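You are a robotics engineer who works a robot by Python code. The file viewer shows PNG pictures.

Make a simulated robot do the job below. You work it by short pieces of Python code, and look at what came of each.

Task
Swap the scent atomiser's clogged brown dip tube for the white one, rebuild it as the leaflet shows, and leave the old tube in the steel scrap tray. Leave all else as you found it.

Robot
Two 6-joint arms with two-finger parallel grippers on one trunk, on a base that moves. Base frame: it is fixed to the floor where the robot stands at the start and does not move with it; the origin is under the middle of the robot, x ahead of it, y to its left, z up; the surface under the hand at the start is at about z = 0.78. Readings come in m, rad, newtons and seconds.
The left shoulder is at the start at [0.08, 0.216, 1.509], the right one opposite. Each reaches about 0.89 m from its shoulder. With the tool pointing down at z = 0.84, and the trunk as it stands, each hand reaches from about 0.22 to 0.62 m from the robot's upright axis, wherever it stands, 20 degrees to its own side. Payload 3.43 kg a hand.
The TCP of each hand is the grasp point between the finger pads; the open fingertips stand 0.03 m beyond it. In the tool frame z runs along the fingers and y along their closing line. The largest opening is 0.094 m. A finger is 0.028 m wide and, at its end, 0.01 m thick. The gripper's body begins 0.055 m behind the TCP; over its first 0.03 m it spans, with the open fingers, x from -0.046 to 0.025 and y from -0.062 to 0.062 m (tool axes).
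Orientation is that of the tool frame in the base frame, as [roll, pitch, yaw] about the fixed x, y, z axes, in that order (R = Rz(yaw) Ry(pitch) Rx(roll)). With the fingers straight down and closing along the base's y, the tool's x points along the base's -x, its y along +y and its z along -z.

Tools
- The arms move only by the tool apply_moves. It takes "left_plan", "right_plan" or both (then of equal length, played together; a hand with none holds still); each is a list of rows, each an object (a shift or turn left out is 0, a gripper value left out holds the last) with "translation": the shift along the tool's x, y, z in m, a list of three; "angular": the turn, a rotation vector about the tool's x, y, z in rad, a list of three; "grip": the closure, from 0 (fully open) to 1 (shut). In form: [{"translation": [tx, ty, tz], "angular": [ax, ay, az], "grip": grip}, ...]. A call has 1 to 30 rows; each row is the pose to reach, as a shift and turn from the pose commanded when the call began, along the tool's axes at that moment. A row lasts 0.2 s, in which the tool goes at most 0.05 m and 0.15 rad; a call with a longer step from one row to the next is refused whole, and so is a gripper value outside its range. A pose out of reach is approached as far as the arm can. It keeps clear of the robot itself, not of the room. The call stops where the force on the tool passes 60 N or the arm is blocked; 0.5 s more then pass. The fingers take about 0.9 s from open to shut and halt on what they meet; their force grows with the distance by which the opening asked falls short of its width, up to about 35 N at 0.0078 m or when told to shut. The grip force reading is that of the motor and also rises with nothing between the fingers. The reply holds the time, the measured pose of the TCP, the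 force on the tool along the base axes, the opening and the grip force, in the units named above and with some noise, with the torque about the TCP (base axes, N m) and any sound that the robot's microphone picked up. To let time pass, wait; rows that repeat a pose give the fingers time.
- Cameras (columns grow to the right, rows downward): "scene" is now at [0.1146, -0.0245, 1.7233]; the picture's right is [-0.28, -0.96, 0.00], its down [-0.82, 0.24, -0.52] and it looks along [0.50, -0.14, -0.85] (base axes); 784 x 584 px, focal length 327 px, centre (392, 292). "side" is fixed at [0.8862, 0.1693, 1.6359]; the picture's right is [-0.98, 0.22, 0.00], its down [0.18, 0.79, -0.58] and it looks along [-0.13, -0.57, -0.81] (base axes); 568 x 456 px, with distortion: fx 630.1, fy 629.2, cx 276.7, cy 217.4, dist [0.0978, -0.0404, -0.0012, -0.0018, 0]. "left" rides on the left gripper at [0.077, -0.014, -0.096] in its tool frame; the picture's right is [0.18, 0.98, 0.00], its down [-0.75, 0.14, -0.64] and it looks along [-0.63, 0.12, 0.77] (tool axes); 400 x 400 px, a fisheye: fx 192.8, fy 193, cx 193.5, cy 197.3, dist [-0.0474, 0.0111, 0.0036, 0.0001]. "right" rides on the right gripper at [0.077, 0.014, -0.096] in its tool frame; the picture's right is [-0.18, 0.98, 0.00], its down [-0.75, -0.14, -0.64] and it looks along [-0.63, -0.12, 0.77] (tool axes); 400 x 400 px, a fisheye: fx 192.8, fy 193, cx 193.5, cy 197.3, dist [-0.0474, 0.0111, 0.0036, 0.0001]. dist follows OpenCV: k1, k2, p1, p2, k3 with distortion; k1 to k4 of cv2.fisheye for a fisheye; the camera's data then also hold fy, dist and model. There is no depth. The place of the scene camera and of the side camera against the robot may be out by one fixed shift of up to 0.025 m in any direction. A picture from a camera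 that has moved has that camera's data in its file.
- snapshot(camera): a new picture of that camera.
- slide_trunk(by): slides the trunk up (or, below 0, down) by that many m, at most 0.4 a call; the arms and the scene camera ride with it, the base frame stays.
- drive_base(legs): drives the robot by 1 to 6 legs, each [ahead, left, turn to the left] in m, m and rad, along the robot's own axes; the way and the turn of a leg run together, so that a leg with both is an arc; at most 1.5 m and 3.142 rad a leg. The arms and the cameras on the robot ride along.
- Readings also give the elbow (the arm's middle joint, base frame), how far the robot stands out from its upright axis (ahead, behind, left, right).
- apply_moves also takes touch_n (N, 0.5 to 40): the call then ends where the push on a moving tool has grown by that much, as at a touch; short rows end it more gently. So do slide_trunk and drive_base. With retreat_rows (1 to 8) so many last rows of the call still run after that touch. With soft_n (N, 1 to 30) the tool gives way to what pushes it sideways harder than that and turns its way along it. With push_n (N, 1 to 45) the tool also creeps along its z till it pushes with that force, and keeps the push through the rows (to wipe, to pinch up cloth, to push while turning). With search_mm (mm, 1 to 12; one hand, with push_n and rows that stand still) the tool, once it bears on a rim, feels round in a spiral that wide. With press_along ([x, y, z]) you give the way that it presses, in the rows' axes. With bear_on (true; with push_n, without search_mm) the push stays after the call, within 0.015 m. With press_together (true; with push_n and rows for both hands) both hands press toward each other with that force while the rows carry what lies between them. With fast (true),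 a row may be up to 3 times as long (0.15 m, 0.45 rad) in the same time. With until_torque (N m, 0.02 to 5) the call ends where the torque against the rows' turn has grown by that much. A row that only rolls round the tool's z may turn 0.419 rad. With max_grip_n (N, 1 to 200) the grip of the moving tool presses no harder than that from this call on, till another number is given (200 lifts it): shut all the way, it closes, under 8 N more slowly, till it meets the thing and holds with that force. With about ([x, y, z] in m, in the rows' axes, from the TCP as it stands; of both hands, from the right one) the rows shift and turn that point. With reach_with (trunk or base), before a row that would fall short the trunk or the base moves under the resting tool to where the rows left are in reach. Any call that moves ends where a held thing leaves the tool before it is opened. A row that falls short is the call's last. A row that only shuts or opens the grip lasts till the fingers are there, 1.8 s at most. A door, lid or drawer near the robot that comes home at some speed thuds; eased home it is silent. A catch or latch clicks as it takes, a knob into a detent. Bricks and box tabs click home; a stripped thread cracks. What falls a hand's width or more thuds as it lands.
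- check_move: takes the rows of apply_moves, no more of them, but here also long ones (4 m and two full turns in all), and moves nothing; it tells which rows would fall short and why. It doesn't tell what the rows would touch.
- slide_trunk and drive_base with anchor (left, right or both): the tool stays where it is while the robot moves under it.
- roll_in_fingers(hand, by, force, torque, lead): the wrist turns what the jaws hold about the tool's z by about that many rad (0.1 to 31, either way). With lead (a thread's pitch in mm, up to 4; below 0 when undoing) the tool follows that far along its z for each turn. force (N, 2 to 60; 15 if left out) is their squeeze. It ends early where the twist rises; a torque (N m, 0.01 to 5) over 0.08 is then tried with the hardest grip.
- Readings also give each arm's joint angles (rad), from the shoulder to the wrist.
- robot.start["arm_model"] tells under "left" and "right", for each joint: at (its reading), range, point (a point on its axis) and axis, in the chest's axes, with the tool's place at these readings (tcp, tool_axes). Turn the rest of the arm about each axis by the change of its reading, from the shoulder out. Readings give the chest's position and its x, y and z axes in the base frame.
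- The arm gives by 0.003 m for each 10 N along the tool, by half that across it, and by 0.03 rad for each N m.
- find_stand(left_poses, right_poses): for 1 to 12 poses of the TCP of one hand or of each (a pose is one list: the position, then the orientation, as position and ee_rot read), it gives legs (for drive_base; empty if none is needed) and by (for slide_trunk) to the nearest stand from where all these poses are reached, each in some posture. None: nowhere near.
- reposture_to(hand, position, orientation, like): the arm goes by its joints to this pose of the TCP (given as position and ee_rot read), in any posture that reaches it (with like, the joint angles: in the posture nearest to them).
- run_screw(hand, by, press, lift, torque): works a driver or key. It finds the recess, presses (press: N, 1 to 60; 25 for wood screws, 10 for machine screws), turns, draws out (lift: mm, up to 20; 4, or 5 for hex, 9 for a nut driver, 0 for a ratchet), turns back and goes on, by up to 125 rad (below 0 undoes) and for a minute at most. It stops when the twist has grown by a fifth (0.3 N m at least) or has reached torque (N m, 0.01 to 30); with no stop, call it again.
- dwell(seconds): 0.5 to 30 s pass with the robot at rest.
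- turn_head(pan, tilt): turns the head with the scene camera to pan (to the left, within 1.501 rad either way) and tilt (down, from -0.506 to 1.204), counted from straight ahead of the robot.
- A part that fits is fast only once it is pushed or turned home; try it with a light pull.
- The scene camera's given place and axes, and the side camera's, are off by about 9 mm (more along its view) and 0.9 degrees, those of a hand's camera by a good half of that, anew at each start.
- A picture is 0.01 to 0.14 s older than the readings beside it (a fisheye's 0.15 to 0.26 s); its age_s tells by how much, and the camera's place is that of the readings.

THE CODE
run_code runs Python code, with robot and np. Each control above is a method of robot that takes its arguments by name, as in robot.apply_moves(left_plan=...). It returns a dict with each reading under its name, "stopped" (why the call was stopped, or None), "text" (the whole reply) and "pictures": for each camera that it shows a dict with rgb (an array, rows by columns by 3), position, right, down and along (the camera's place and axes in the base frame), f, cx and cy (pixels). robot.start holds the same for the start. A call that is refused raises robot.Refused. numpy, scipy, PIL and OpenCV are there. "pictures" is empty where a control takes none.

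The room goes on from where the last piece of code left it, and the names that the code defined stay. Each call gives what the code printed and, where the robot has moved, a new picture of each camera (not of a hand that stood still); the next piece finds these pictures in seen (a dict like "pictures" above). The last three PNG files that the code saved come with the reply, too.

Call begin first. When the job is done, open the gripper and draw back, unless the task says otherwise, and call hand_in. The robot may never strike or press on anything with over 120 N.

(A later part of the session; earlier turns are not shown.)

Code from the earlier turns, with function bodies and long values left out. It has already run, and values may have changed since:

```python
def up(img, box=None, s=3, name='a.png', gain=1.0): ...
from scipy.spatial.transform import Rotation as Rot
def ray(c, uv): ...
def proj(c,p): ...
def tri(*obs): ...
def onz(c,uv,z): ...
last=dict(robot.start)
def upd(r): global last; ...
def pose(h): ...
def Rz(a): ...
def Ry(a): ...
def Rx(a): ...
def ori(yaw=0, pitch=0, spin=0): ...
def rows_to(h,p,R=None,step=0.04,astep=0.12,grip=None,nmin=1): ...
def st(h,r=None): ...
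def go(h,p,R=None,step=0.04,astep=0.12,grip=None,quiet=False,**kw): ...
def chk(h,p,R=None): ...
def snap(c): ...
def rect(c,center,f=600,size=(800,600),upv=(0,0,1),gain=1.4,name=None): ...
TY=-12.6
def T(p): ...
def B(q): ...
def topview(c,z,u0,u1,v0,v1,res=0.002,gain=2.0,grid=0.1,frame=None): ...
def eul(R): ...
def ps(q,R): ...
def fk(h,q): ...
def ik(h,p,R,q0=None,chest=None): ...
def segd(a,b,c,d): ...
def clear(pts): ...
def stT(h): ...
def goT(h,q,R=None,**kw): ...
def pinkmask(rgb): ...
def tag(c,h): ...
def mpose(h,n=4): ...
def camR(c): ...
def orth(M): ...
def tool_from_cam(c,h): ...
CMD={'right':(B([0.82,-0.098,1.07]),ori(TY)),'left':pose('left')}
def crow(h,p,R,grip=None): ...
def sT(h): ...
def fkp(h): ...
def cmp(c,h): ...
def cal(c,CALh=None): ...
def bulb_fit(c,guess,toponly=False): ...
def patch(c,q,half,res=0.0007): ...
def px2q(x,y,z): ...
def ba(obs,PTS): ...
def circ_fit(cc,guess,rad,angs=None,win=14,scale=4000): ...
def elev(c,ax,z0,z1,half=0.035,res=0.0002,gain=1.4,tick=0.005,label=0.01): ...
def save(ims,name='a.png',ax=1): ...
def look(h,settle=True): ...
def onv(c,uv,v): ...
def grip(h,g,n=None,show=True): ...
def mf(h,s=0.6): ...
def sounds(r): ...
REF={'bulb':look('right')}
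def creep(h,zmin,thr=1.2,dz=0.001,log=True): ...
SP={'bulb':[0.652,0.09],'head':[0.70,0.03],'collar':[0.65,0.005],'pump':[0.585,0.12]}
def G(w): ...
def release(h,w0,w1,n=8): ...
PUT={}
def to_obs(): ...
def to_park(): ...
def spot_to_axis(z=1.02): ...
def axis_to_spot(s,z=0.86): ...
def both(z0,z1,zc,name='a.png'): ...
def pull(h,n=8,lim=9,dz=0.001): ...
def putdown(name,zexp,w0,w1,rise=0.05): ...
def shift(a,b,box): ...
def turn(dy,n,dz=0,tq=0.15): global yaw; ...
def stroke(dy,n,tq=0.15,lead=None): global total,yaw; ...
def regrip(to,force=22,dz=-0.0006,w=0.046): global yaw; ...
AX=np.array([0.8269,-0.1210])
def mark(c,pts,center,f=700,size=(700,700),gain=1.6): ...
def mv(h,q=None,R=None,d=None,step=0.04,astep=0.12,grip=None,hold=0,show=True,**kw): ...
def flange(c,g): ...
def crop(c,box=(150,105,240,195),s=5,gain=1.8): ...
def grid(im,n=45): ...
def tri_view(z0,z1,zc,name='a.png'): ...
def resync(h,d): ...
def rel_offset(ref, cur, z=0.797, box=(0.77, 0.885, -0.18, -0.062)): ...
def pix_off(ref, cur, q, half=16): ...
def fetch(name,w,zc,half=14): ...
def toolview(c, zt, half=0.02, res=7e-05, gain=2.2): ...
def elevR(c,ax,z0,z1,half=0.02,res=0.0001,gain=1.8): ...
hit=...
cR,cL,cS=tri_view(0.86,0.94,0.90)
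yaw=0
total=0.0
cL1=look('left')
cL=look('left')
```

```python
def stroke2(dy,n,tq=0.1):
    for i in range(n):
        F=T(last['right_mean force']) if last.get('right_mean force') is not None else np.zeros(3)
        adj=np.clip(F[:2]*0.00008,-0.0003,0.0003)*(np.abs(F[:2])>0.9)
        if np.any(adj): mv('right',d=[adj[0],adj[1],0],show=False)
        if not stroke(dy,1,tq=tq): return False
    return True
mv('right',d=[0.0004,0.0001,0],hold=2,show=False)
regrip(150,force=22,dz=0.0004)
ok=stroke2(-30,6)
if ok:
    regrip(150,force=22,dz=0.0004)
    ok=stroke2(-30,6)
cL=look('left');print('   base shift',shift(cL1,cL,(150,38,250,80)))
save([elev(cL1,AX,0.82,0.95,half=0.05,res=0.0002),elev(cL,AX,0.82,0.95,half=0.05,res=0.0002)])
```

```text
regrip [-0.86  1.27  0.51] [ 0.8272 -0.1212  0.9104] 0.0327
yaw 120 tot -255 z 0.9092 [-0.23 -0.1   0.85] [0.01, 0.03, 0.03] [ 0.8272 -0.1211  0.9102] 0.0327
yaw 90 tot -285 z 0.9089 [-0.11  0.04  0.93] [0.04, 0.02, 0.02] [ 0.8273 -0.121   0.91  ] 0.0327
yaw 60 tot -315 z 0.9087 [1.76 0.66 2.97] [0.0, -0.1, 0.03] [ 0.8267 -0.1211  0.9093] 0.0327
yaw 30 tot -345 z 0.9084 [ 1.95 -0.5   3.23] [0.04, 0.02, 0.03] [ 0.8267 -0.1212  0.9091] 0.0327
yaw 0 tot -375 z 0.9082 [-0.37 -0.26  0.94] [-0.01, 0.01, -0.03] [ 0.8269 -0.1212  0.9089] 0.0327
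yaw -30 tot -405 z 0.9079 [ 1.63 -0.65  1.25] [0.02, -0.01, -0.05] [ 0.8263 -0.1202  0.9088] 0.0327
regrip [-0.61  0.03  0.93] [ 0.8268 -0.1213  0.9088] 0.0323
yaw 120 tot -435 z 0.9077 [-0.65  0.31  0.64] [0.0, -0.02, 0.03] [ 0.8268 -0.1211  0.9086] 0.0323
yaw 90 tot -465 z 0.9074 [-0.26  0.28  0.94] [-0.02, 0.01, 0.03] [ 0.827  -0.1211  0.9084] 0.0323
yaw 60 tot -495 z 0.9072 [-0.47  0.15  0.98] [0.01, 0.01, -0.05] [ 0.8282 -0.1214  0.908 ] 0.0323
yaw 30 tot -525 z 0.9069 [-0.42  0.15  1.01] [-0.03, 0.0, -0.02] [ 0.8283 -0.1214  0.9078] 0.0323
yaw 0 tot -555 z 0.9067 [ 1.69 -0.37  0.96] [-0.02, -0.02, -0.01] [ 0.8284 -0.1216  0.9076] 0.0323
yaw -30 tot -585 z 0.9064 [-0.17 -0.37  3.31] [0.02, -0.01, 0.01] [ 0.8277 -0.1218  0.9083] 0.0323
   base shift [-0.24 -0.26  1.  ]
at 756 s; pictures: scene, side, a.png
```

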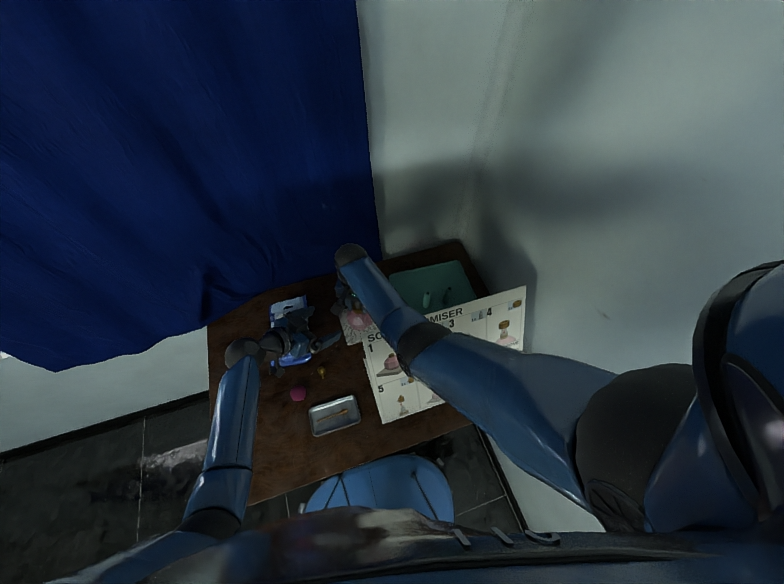

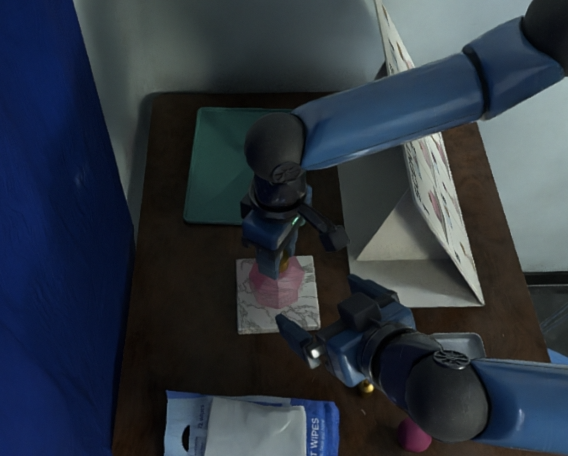

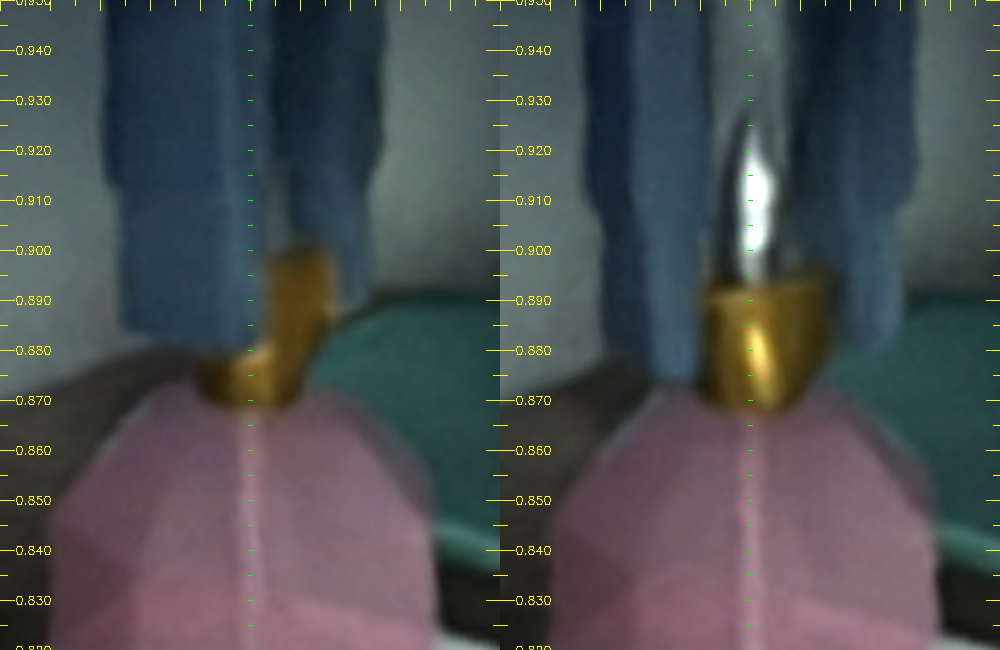

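```python
regrip(150,force=22,dz=0.0008)
mv('right',d=[0,0,0.0003],hold=2,show=False)
cL2=look('left')
def Mz(n=3):
    return np.mean([upd(robot.dwell(seconds=0.5))['right_moment'][2] for _ in range(n)])
ok=stroke2(-30,2)
while ok and yaw>-40:
    ok=stroke(-8,1,tq=0.09)
    m=last['right_moment'][2]
    if m>0.06 or not ok:
        m=Mz();print('   Mz',round(m,3))
        if m>0.11:break
cL=look('left');print('   base shift',shift(cL2,cL,(150,38,250,80)))
save([elev(cL2,AX,0.76,0.95,half=0.08,res=0.00025),elev(cL,AX,0.76,0.95,half=0.08,res=0.00025)])
```

```text
regrip [-2.92  0.85  0.2 ] [ 0.8266 -0.1201  0.9076] 0.0324
yaw 120 tot -615 z 0.9065 [-0.39  2.84  0.41] [0.0, 0.0, 0.05] [ 0.8268 -0.12    0.9074] 0.0324
yaw 90 tot -645 z 0.9062 [-1.1  -0.13  0.1 ] [0.02, 0.0, 0.03] [ 0.827  -0.12    0.9072] 0.0324
yaw 82 tot -653 z 0.9062 [-1.26  0.29  0.06] [-0.01, 0.02, -0.03] [ 0.827  -0.12    0.9072] 0.0324
yaw 74 tot -661 z 0.9061 [-1.27  0.28 -0.04] [-0.02, 0.0, -0.02] [ 0.8271 -0.12    0.9071] 0.0324
yaw 66 tot -669 z 0.9060 [-1.07  0.31 -0.01] [0.02, -0.02, 0.05] [ 0.8275 -0.1194  0.9076] 0.0324
yaw 58 tot -677 z 0.9060 [-1.28  0.18 -0.13] [0.02, 0.01, -0.01] [ 0.8276 -0.1194  0.9077] 0.0324
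yaw 50 tot -685 z 0.9059 [-1.29 -0.08  0.07] [0.02, 0.01, -0.01] [ 0.8276 -0.1194  0.9076] 0.0324
yaw 42 tot -693 z 0.9058 [ 2.11  1.36 -0.25] [0.02, -0.01, 0.07] [ 0.8276 -0.1195  0.9075] 0.0324
   Mz 0.01
yaw 34 tot -701 z 0.9058 [ 2.15 -0.99  1.09] [0.04, -0.01, 0.02] [ 0.8277 -0.1195  0.9075] 0.0324
yaw 26 tot -709 z 0.9057 [ 2.44 -1.38  1.25] [0.07, 0.0, 0.01] [ 0.8277 -0.1197  0.9074] 0.0324
yaw 18 tot -717 z 0.9056 [ 3.42 -0.44  0.01] [0.01, -0.04, 0.01] [ 0.8277 -0.1197  0.9074] 0.0324
yaw 10 tot -725 z 0.9056 [-0.19 -0.07  1.25] [-0.02, 0.0, 0.02] [ 0.8277 -0.1198  0.9074] 0.0324
!! stopped in row 3 (right hand): the torque grew by the amount asked; the commanded pose is now the measured one []
yaw 8 tot -727 z 0.9072 [-0.1, 0.2, 0.9] [-0.16, 0.01, -0.01] [ 0.8277 -0.1197  0.9072] 0.0323
   Mz -0.03
   base shift [-0.1   0.05  1.  ]
at 788 s; pictures: scene, right, side, a.png
```

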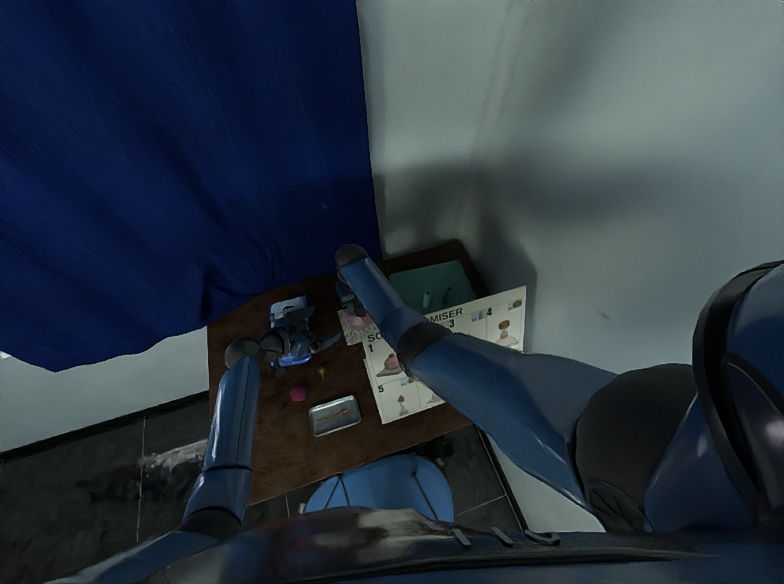

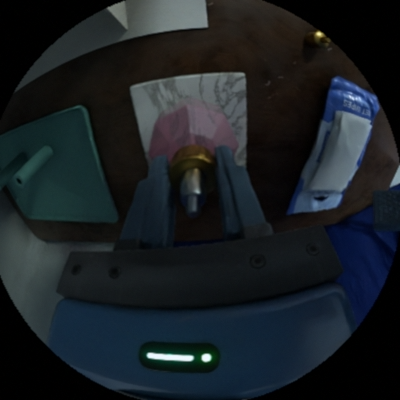

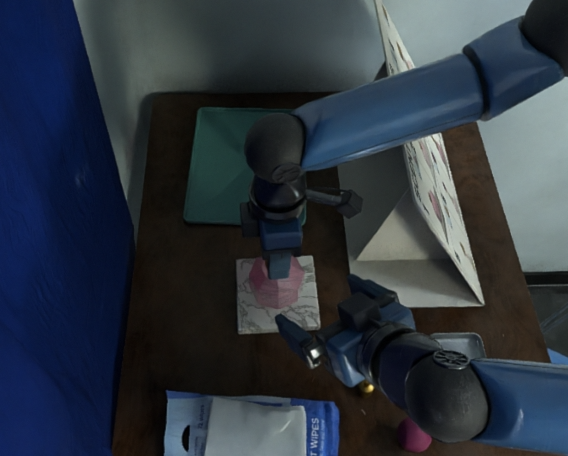

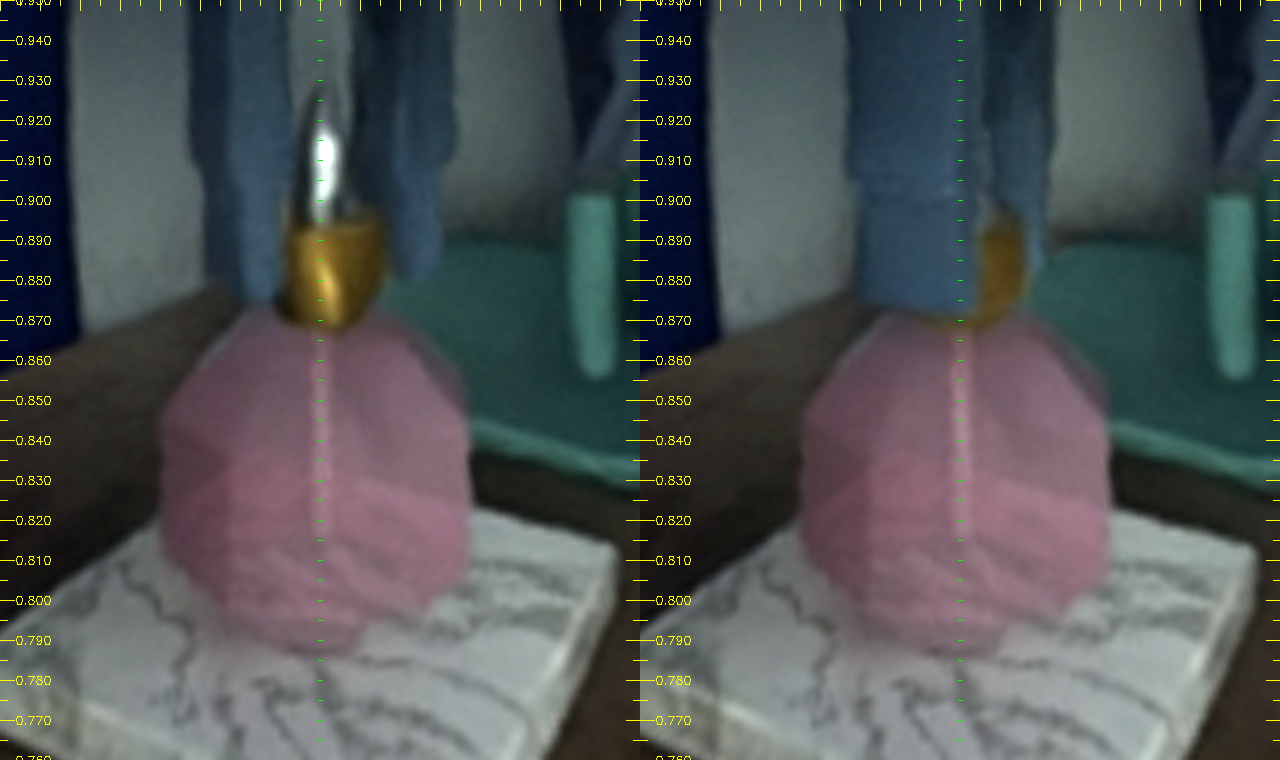

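```python
c=look('right');CMD['right']=(c['ep'],c['eR'])
cL3=look('left')
for i in range(10):
    r=mv('right',R=Rz(-1.5)@CMD['right'][1],hold=3,show=False);yaw-=1.5;total-=1.5
    m=np.mean([r['right_moment'][2],Mz(2),Mz(1)])
    print(round(total,1),'Mz %.3f'%m,np.round(T(last['right_mean force']),1),r['right_ee_rot'][2],r['right_position'][2])
    if m>0.13:break
cL=look('left');print('   base shift',shift(cL3,cL,(150,38,250,80)))
```

```text
-728.9 Mz 0.043 [0.2 0.2 0.7] 3.034 0.9072
-730.4 Mz 0.045 [-0.8  0.7  1. ] 3.003 0.9078
-731.9 Mz 0.043 [ 2.  -1.   1.7] 2.979 0.9078
-733.4 Mz 0.050 [ 1.9 -1.7  1.5] 2.957 0.9064
-734.9 Mz -0.022 [-1.2  0.1 -0.2] 2.928 0.9063
-736.4 Mz 0.005 [0.3 0.1 0.2] 2.901 0.9063
-737.9 Mz -0.033 [-0.1  0.5  0. ] 2.875 0.9064
-739.4 Mz -0.022 [ 0.1 -0.   0. ] 2.848 0.9077
-740.9 Mz 0.060 [ 1.9 -1.1  0.2] 2.822 0.9077
-742.4 Mz 0.040 [-1.  -0.2 -0.2] 2.798 0.9077
   base shift [-0.09 -0.05  1.  ]
at 814 s; pictures: scene, right, side
```

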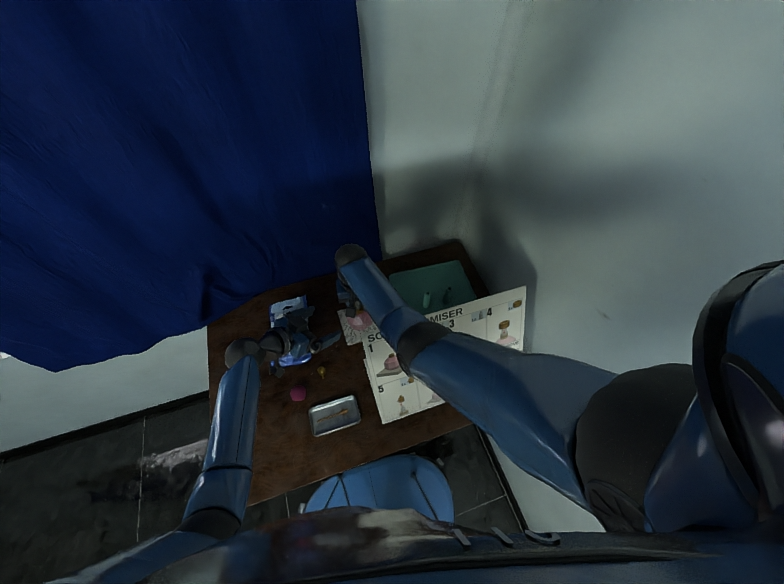

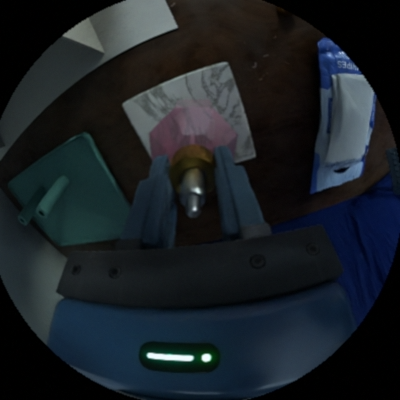

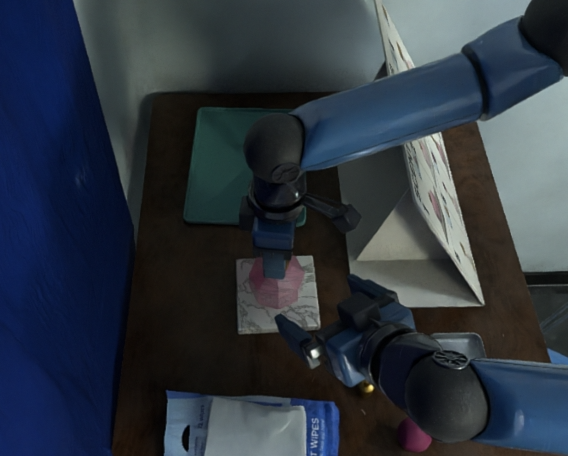

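```python
R=CMD['right'][1];yaw=np.degrees(np.arctan2(-R[1,0],-R[0,0]))-TY;print(yaw,T(R[:,2]))
mv('right',R=ori(TY+yaw),hold=1)
regrip(150,force=22,dz=0.0005)
def tighten(nmax,dy=-8,lim=0.11,tq=0.13):
    for i in range(nmax):
        ok=stroke2(dy,1,tq=tq)
        m=last['right_moment'][2]
        if m>0.06 or not ok:
            m=Mz();print('   Mz',round(m,3))
            if m>lim:return True
        if not ok: return False
    return False
cL3=look('left')
done=tighten(12)
cL=look('left');print(done,'   base shift',shift(cL3,cL,(150,38,250,80)))
save([elev(cL3,AX,0.76,0.95,half=0.08,res=0.00025),elev(cL,AX,0.76,0.95,half=0.08,res=0.00025)])
```

```text
-7.343371743965934 [ 0.0073  0.001  -1.    ]
right t=814.8 T [ 0.8274 -0.1211  0.9077] cmd [ 0.8281 -0.121   0.9063] dR [-0.002 -0.003 -0.002] F [ 0.9 -0.2  0. ] M [ 0.05  0.   -0.01] op 0.0311 gf 18.0
regrip [ 2.28 -1.22  1.19] [ 0.8272 -0.1216  0.9068] 0.0322
yaw 142 tot -750 z 0.9062 [-0.39 -0.17  0.69] [0.02, -0.03, 0.03] [ 0.8269 -0.1213  0.9066] 0.0319
yaw 134 tot -758 z 0.9061 [-0.33 -0.58  1.02] [0.0, 0.01, 0.05] [ 0.8271 -0.1216  0.9065] 0.0312
!! stopped in row 3 (right hand): the torque grew by the amount asked; the commanded pose is now the measured one []
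yaw 130 tot -763 z 0.9064 [-0.7, -0.3, 1.8] [-0.01, -0.03, -0.03] [ 0.827  -0.1216  0.9064] 0.0312
   Mz -0.033
False    base shift [0.13 0.04 1.  ]
at 831 s; pictures: scene, right, side, a.png
```

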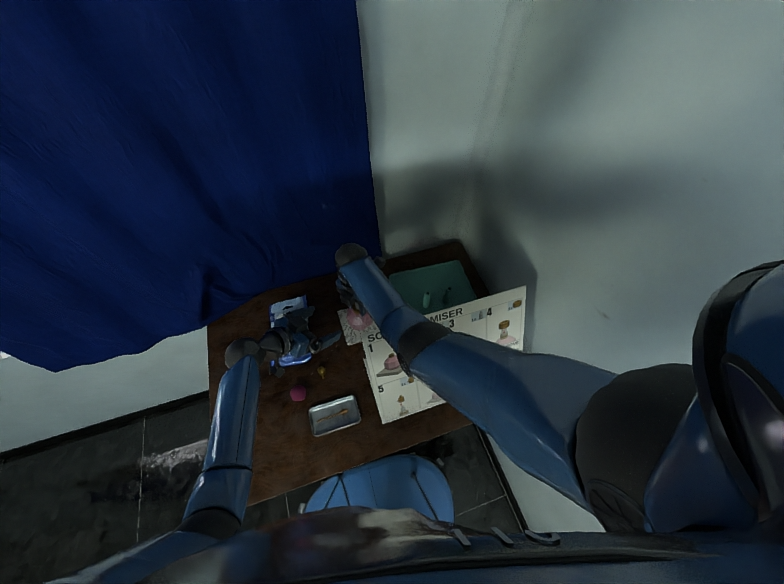

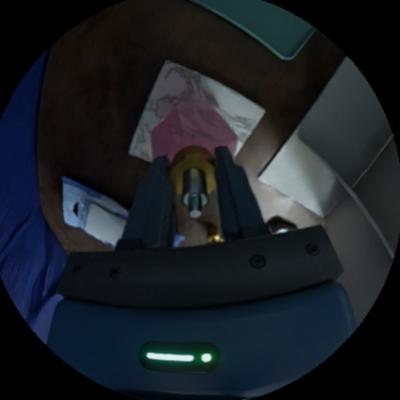

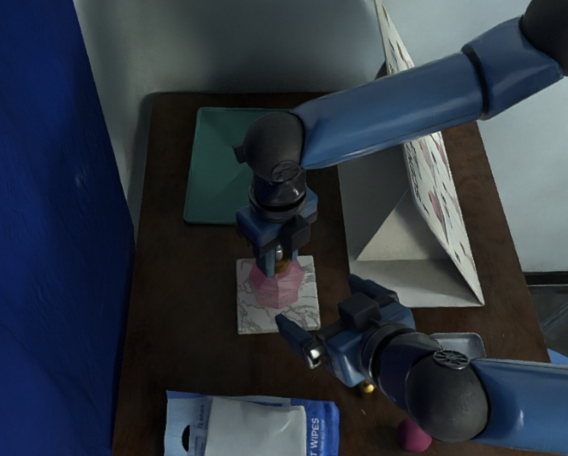

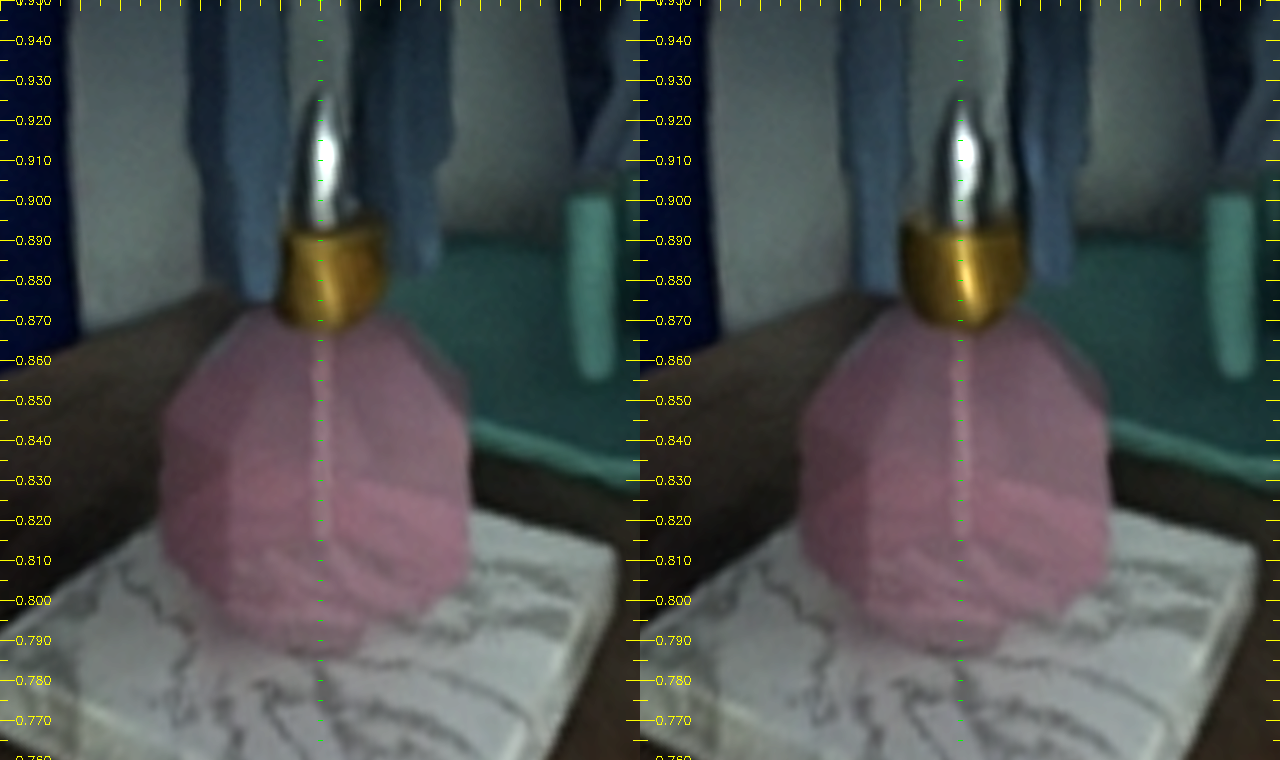

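```python
def refit():
    global yaw
    c=look('right');CMD['right']=(c['ep'],c['eR']);R=c['eR'];yaw=np.degrees(np.arctan2(-R[1,0],-R[0,0]))-TY
refit()
grip('right',1.0,32)
cL3=look('left')
for tq in (0.08,0.08,0.12,0.16):
    y0=yaw
    r=mv('right',R=Rz(-12)@CMD['right'][1],astep=0.02,until_torque=tq,show=False)
    refit();cL=look('left',settle=False)
    print('limit',tq,'turned %.1f'%(yaw-y0),r['right_moment'],r['right_opening'],'base',shift(cL3,cL,(150,38,250,80)),shift(cL3,cL,(150,55,185,85)),shift(cL3,cL,(220,55,255,95)))
    if not r['stopped']:break
```

```text
right t=832.0 T [ 0.827  -0.1216  0.9064] cmd [ 0.828  -0.1222  0.9074] dR [-0.001  0.     0.001] F [-0.9 -0.   1.3] M [ 0.02  0.01 -0.01] op 0.031 gf 34.3
!! stopped in row 2 (right hand): the torque grew by the amount asked; the commanded pose is now the measured one []
limit 0.08 turned -0.1 [0.02, 0.02, -0.05] 0.031 base [0.07 0.08 1.  ] [ 0.16 -0.05  0.99] [0.   0.01 1.  ]
!! stopped in row 2 (right hand): the torque grew by the amount asked; the commanded pose is now the measured one []
limit 0.08 turned -0.1 [0.0, -0.02, -0.06] 0.031 base [0.06 0.04 1.  ] [ 0.15 -0.08  1.  ] [0.02 0.02 1.  ]
!! stopped in row 2 (right hand): the torque grew by the amount asked; the commanded pose is now the measured one []
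limit 0.12 turned -0.1 [-0.01, 0.01, -0.04] 0.031 base [0.04 0.07 1.  ] [ 0.19 -0.11  0.99] [ 0.07 -0.01  1.  ]
!! stopped in row 3 (right hand): the torque grew by the amount asked; the commanded pose is now the measured one []
limit 0.16 turned -1.3 [0.03, 0.0, -0.02] 0.031 base [0.01 0.07 1.  ] [ 0.13 -0.12  1.  ] [-0.    0.04  1.  ]
at 838 s; pictures: scene, side
```

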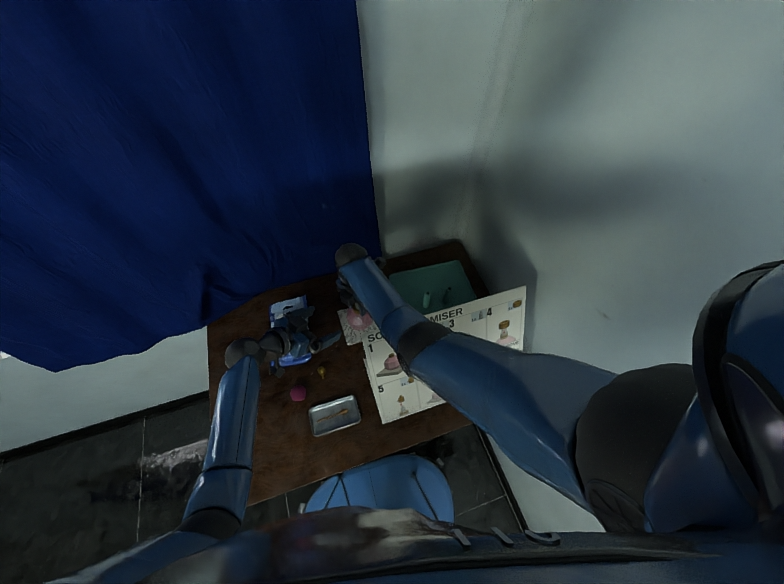

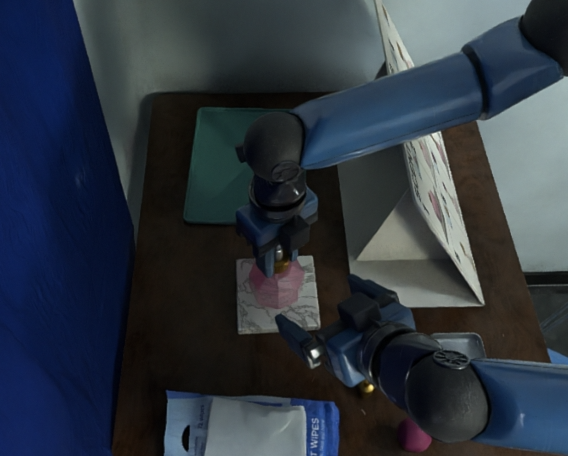

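```python
pull('right',3,lim=3.0,dz=0.001)
mv('right',d=[0,0,-0.0015],hold=1,show=False)
release('right',0.031,0.05,n=5)
mv('right',d=[0,0,0.012],step=0.004,show=False)
mv('right',[*AX,0.955],step=0.008,show=False)
mv('right',R=ori(TY),astep=0.2,grip=G(0.04),show=False)
es=[]
for z in (0.965,0.975):
    mv('right',[*AX,z],hold=1,show=False);cR=look('right');cmp(cR,'right');print(rel_offset(REF['head_up'],cR),rel_offset(REF['pump_centred'],cR))
cL=look('left')
save([elev(REF['head_upL'],AX,0.85,0.94,half=0.03,res=0.00012,gain=1.5),elev(cL,AX,0.85,0.94,half=0.03,res=0.00012,gain=1.5)])
```

```text
z 0.9086 read 0.9064 [-0.5   0.1   0.16] 0.031
  z 0.9096 read 0.9064 [-0.53  0.79 -2.29] 0.031
  z 0.9106 read 0.9065 [-1.28  0.45 -5.25] 0.031
right t=843.0 T [ 0.8271 -0.1213  0.9068] cmd [ 0.8282 -0.1218  0.9091] dR [ 0.001  0.002 -0.002] F [0.8 0.3 0.1] M [ 0.01 -0.03  0.  ] op 0.05 gf 0.0
  read-cmd [1.  1.  0.2] cam-cmd [ 1.   0.  -1.1] fk-cmd [-0.9  1.2  0.4] camrot [ 0.0062 -0.0007 -0.0037]
(array([ 0.    , -0.0009], dtype=float32), 0.9834507703781128) (array([-0.0004, -0.0001], dtype=float32), 0.9735924005508423)
  read-cmd [-0.9  1.1  0.7] cam-cmd [-0.9 -0.5  1.7] fk-cmd [-0.7  1.2  0.7] camrot [ 0.0078  0.0001 -0.0025]
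(array([ 0.0002, -0.0006], dtype=float32), 0.9823356866836548) (array([-0.0002,  0.0001], dtype=float32), 0.9727672338485718)
at 851 s; pictures: scene, right, side, a.png
```

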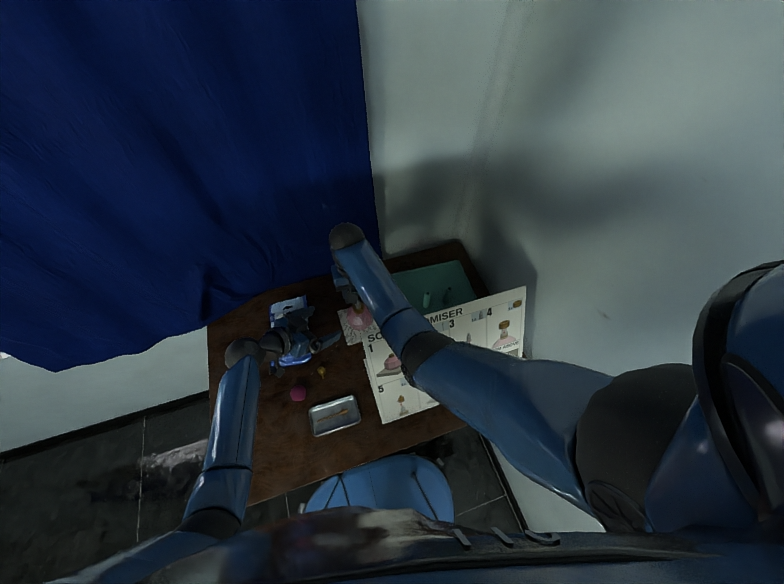

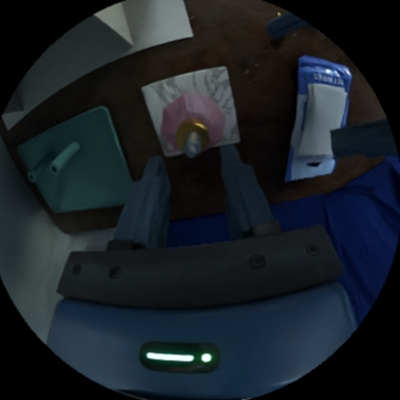

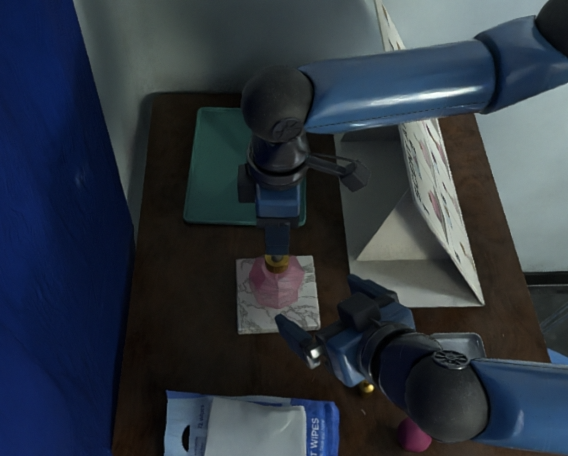

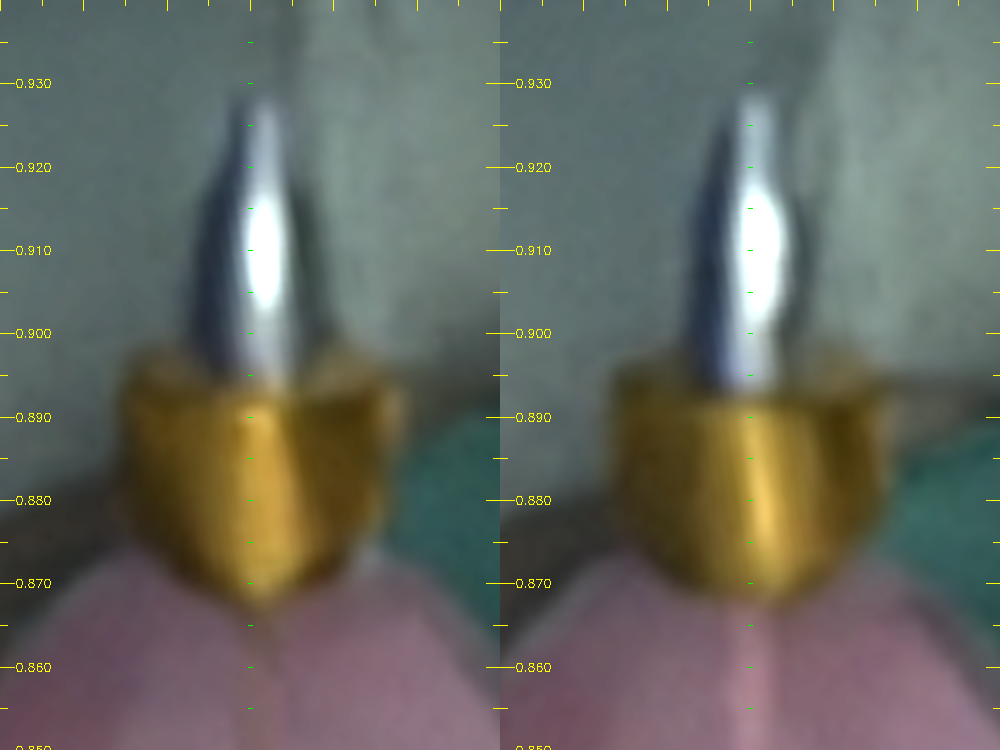

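```python
CMD['right']=(CMD['right'][0],CMD['right'][1]@Rot.from_rotvec([0.007,0,-0.002]).as_matrix())
mv('right',R=ori(TY),hold=1)
c=fetch('head',0.04,0.803,half=14)
q=np.array([*SP['head'],0.803])
e,mx=pix_off(PUT['head_open'],c,q,18);print(e,mx);cmp(c,'right')
if np.linalg.norm(e)>0.0005 and np.linalg.norm(e)<0.004:
    mv('right',d=[e[0],e[1],0],hold=2,show=False);c=look('right');print(pix_off(PUT['head_open'],c,q,18))
save([toolview(x,0.008,half=0.03,res=0.0001,gain=1.8) for x in (PUT['head_open'],c)])
```

```text
right t=851.3 T [ 0.8263 -0.1195  0.9745] cmd [ 0.8269 -0.121   0.975 ] dR [-0.003 -0.003 -0.003] F [-0.9  1.1  1.2] M [-0.02 -0.03  0.04] op 0.0398 gf 0.0
left t=854.1 T [0.7197 0.2976 1.0217] cmd [0.72 0.3  1.02] dR [-0.009 -0.004 -0.   ] F [-0.6  0.4 -0.1] M [-0.02  0.03 -0.02] op 0.0941 gf 0.1
right t=859.6 T [0.7054 0.0235 0.8645] cmd [0.706  0.022  0.8629] dR [-0.006  0.002 -0.003] F [-0.1  0.1  0.5] M [-0.02  0.04  0.01] op 0.0398 gf 0.0
above: part off by [ 0.0013 -0.0012] 0.9149003624916077
right t=862.6 T [0.7058 0.0217 0.8141] cmd [0.7073 0.0208 0.8132] dR [-0.006  0.002 -0.003] F [-0.6  0.3  0.6] M [-0.02  0.02 -0.01] op 0.0398 gf 0.1
[-0.0008  0.0009] 0.9671646952629089
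  read-cmd [-1.4  0.9  1.1] cam-cmd [-1.8  0.4  0.9] fk-cmd [-1.4  1.4  2.3] camrot [-0.0058  0.0025 -0.0045]
(array([-0.0001, -0.0003]), 0.984981894493103)
at 864 s; pictures: scene, right, left, side, a.png
```

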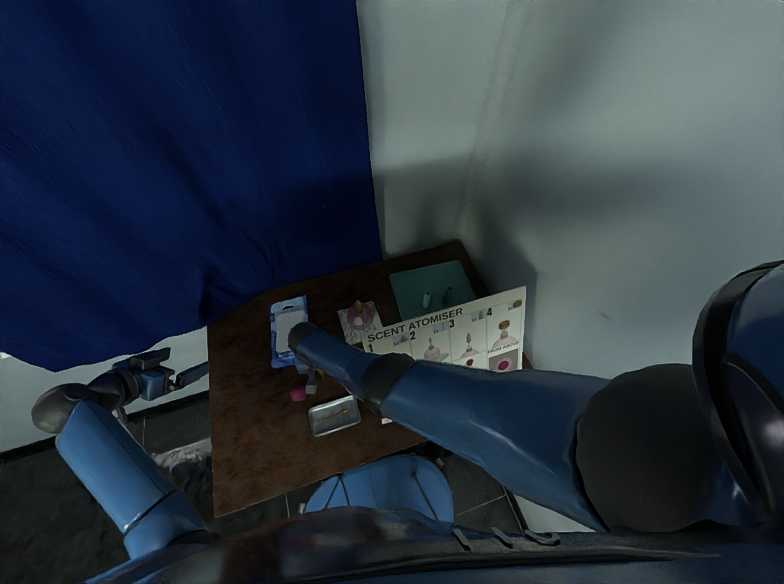

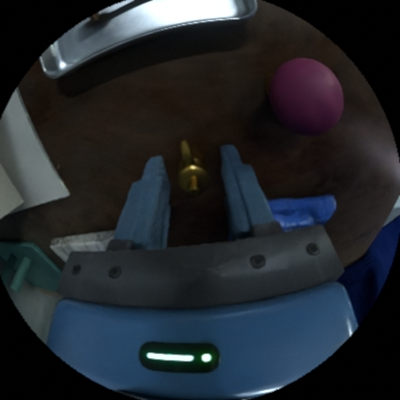

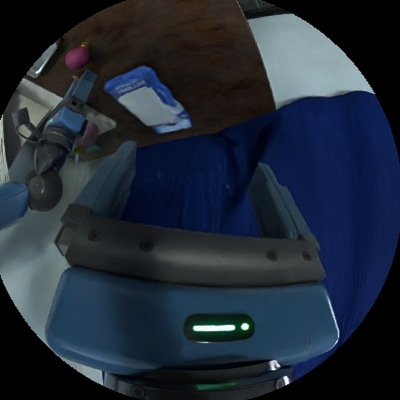

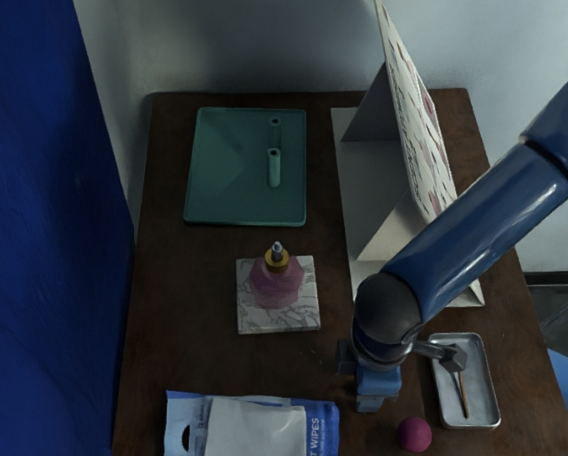

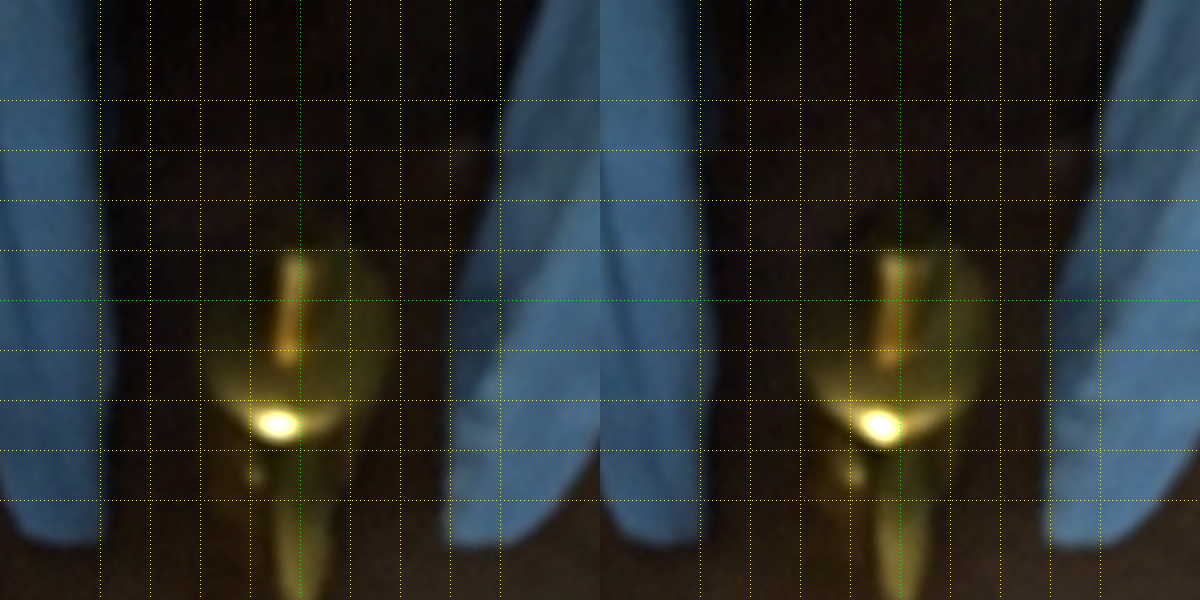

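```python
mv('right',d=[0,0,-0.0006],hold=1,show=False)
r=grip('right',1.0,32)
mv('right',d=[0,0,0.03],step=0.005,show=False)
spot_to_axis();to_obs()
mv('right',[*AX,0.975],step=0.012,hold=1)
cR=look('right');print(rel_offset(REF['head_up'],cR))
save([grid(crop(REF['head_up'],(150,105,240,215),6,1.8),54),grid(crop(cR,(150,105,240,215),6,1.8),54)],'b.png')
mv('right',[*AX,0.963],step=0.004,hold=1)
cR,cL,cS=tri_view(0.88,0.96,0.925);cmp(cR,'right');print(rel_offset(REF['head_up'],cR),rel_offset(REF['head'],cR))
```

```text
right t=866.1 T [0.7061 0.023  0.8138] cmd [0.7064 0.0218 0.8126] dR [-0.006  0.002 -0.003] F [ 0.2  0.1 -0.1] M [ 0.03  0.03 -0.01] op 0.0199 gf 34.8
right t=872.2 T [ 0.8253 -0.1214  1.0228] cmd [ 0.8269 -0.121   1.02  ] dR [-0.006  0.002 -0.003] F [ 0.3 -0.6  0.4] M [ 0.   -0.01  0.01] op 0.0199 gf 35.1
left t=875.2 T [ 0.7632 -0.0046  0.9541] cmd [ 0.765 -0.005  0.955] dR [-0.011  0.004 -0.004] F [ 0.  -0.5  0.3] M [ 0.01 -0.04 -0.01] op 0.0941 gf 0.2
right t=876.4 T [ 0.8261 -0.1214  0.9746] cmd [ 0.8269 -0.121   0.975 ] dR [-0.006  0.002 -0.003] F [ 0.5 -0.1 -1.1] M [0.01 0.   0.01] op 0.0199 gf 34.5
(array([-0.0017,  0.0006], dtype=float32), 0.9707258939743042)
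right t=877.7 T [ 0.8277 -0.1208  0.9626] cmd [ 0.8269 -0.121   0.963 ] dR [-0.006  0.002 -0.003] F [-0.2 -0.  -0.6] M [0.   0.03 0.  ] op 0.0199 gf 34.9
  read-cmd [ 0.9  0.3 -0.2] cam-cmd [ 1.6 -0.7 -0.1] fk-cmd [-0.6  1.2  0.6] camrot [-0.0046  0.0035 -0.0033]
(array([-0.0006,  0.0002], dtype=float32), 0.9770512580871582) (array([-0.0015,  0.0004], dtype=float32), 0.9811768531799316)
at 878 s; pictures: scene, right, left, side, b.png, a.png
```

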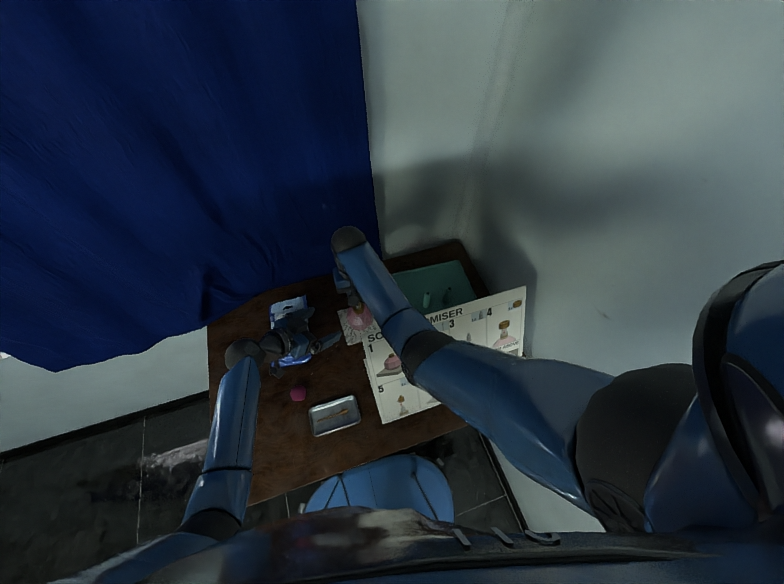

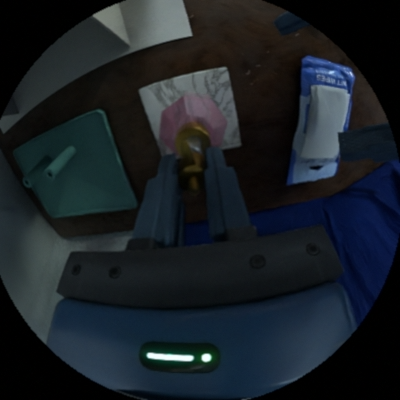

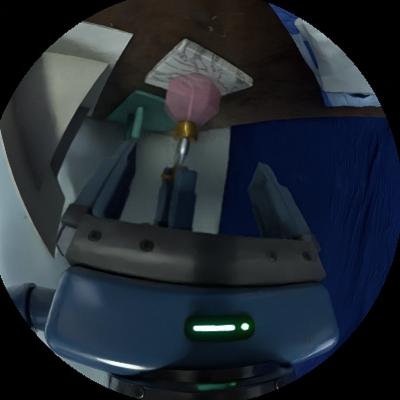

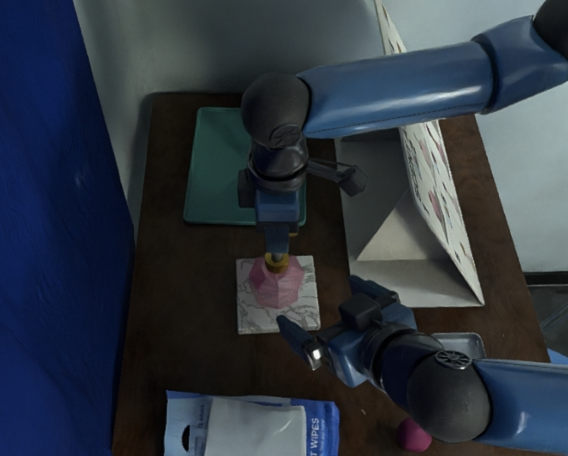

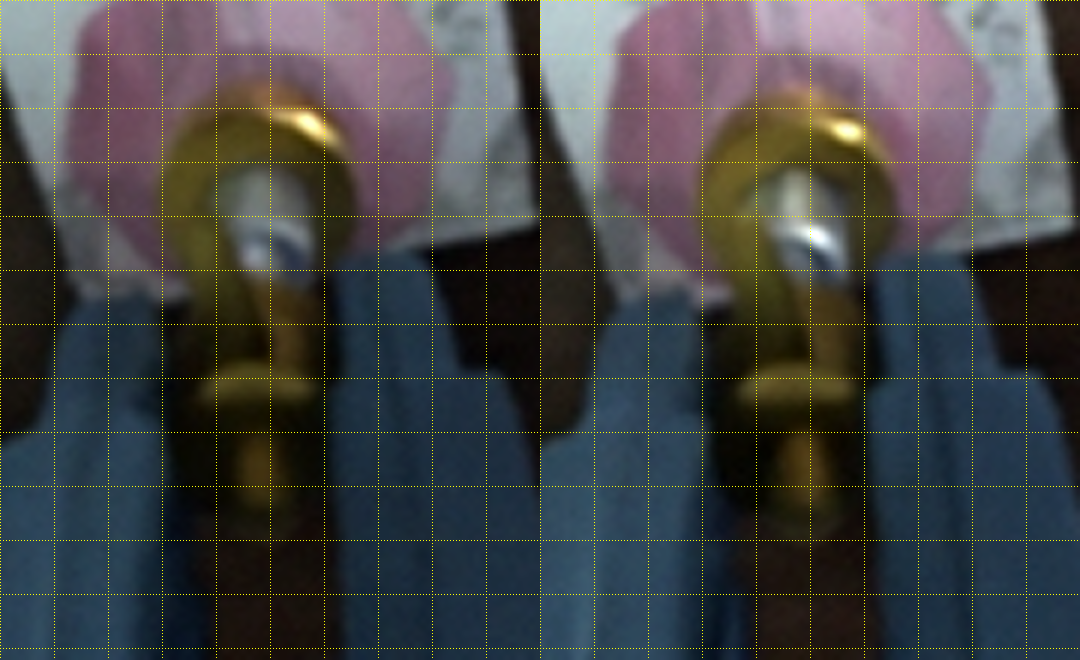

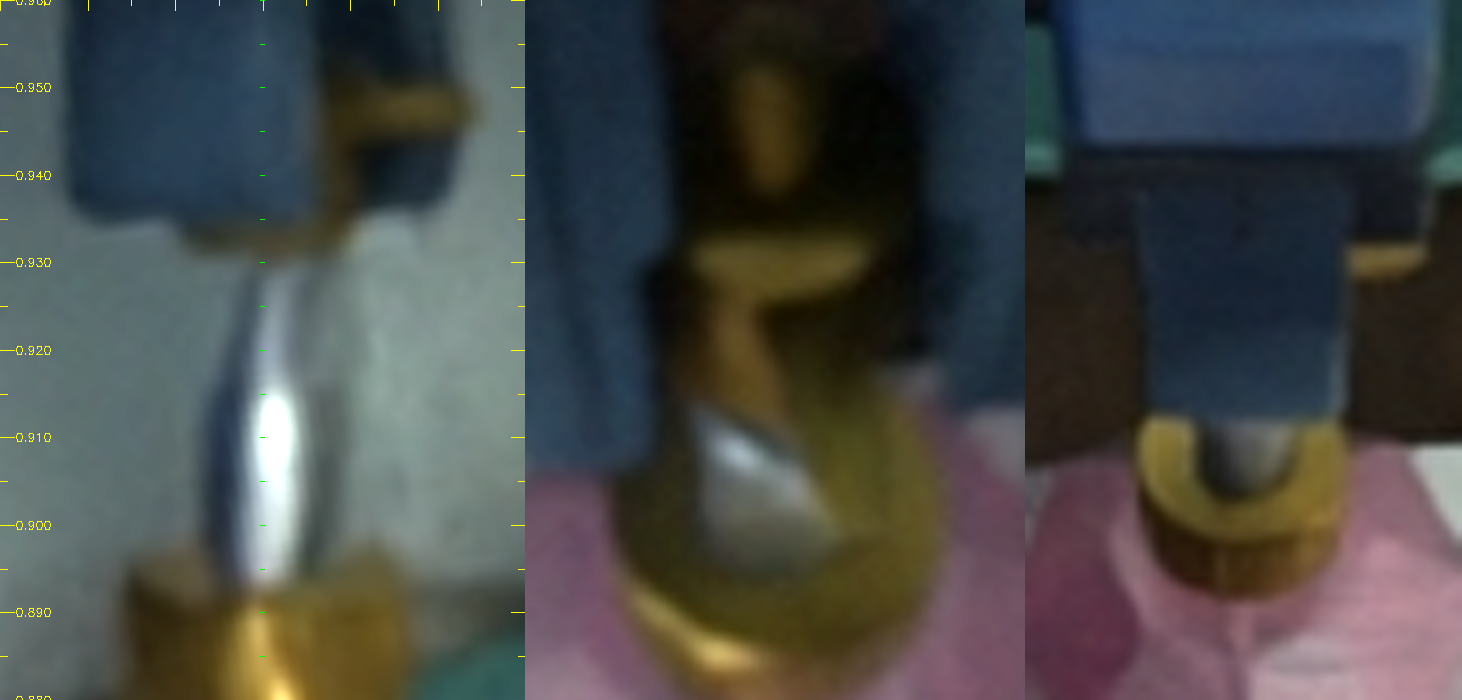

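```python
hit=creep('right',0.9545,thr=2.0,dz=0.0008)
if not hit: creep('right',0.940,thr=14,dz=0.001)
cR,cL,cS=tri_view(0.88,0.96,0.925)
```

```text
z 0.9622 read 0.9619 [ 0.12  0.35 -0.53] 0.0199
  z 0.9614 read 0.9619 [-0.11  0.19 -0.31] 0.0199
  z 0.9606 read 0.9601 [ 0.14  0.23 -0.27] 0.0199
  z 0.9598 read 0.9596 [ 0.14 -0.02 -0.5 ] 0.0199
  z 0.9590 read 0.9591 [ 0.33  0.07 -0.66] 0.0199
  z 0.9582 read 0.9586 [ 0.26  0.31 -0.63] 0.0199
  z 0.9574 read 0.9575 [-0.03 -0.27  0.16] 0.0199
  z 0.9566 read 0.9571 [ 0.1  -1.92  0.44] 0.0199
  z 0.9558 read 0.9568 [ 0.59 -3.3   1.7 ] 0.0199
  z 0.9550 read 0.9563 [ 1.01 -3.17  2.28] 0.0199
at 888 s; pictures: scene, right, side, a.png
```

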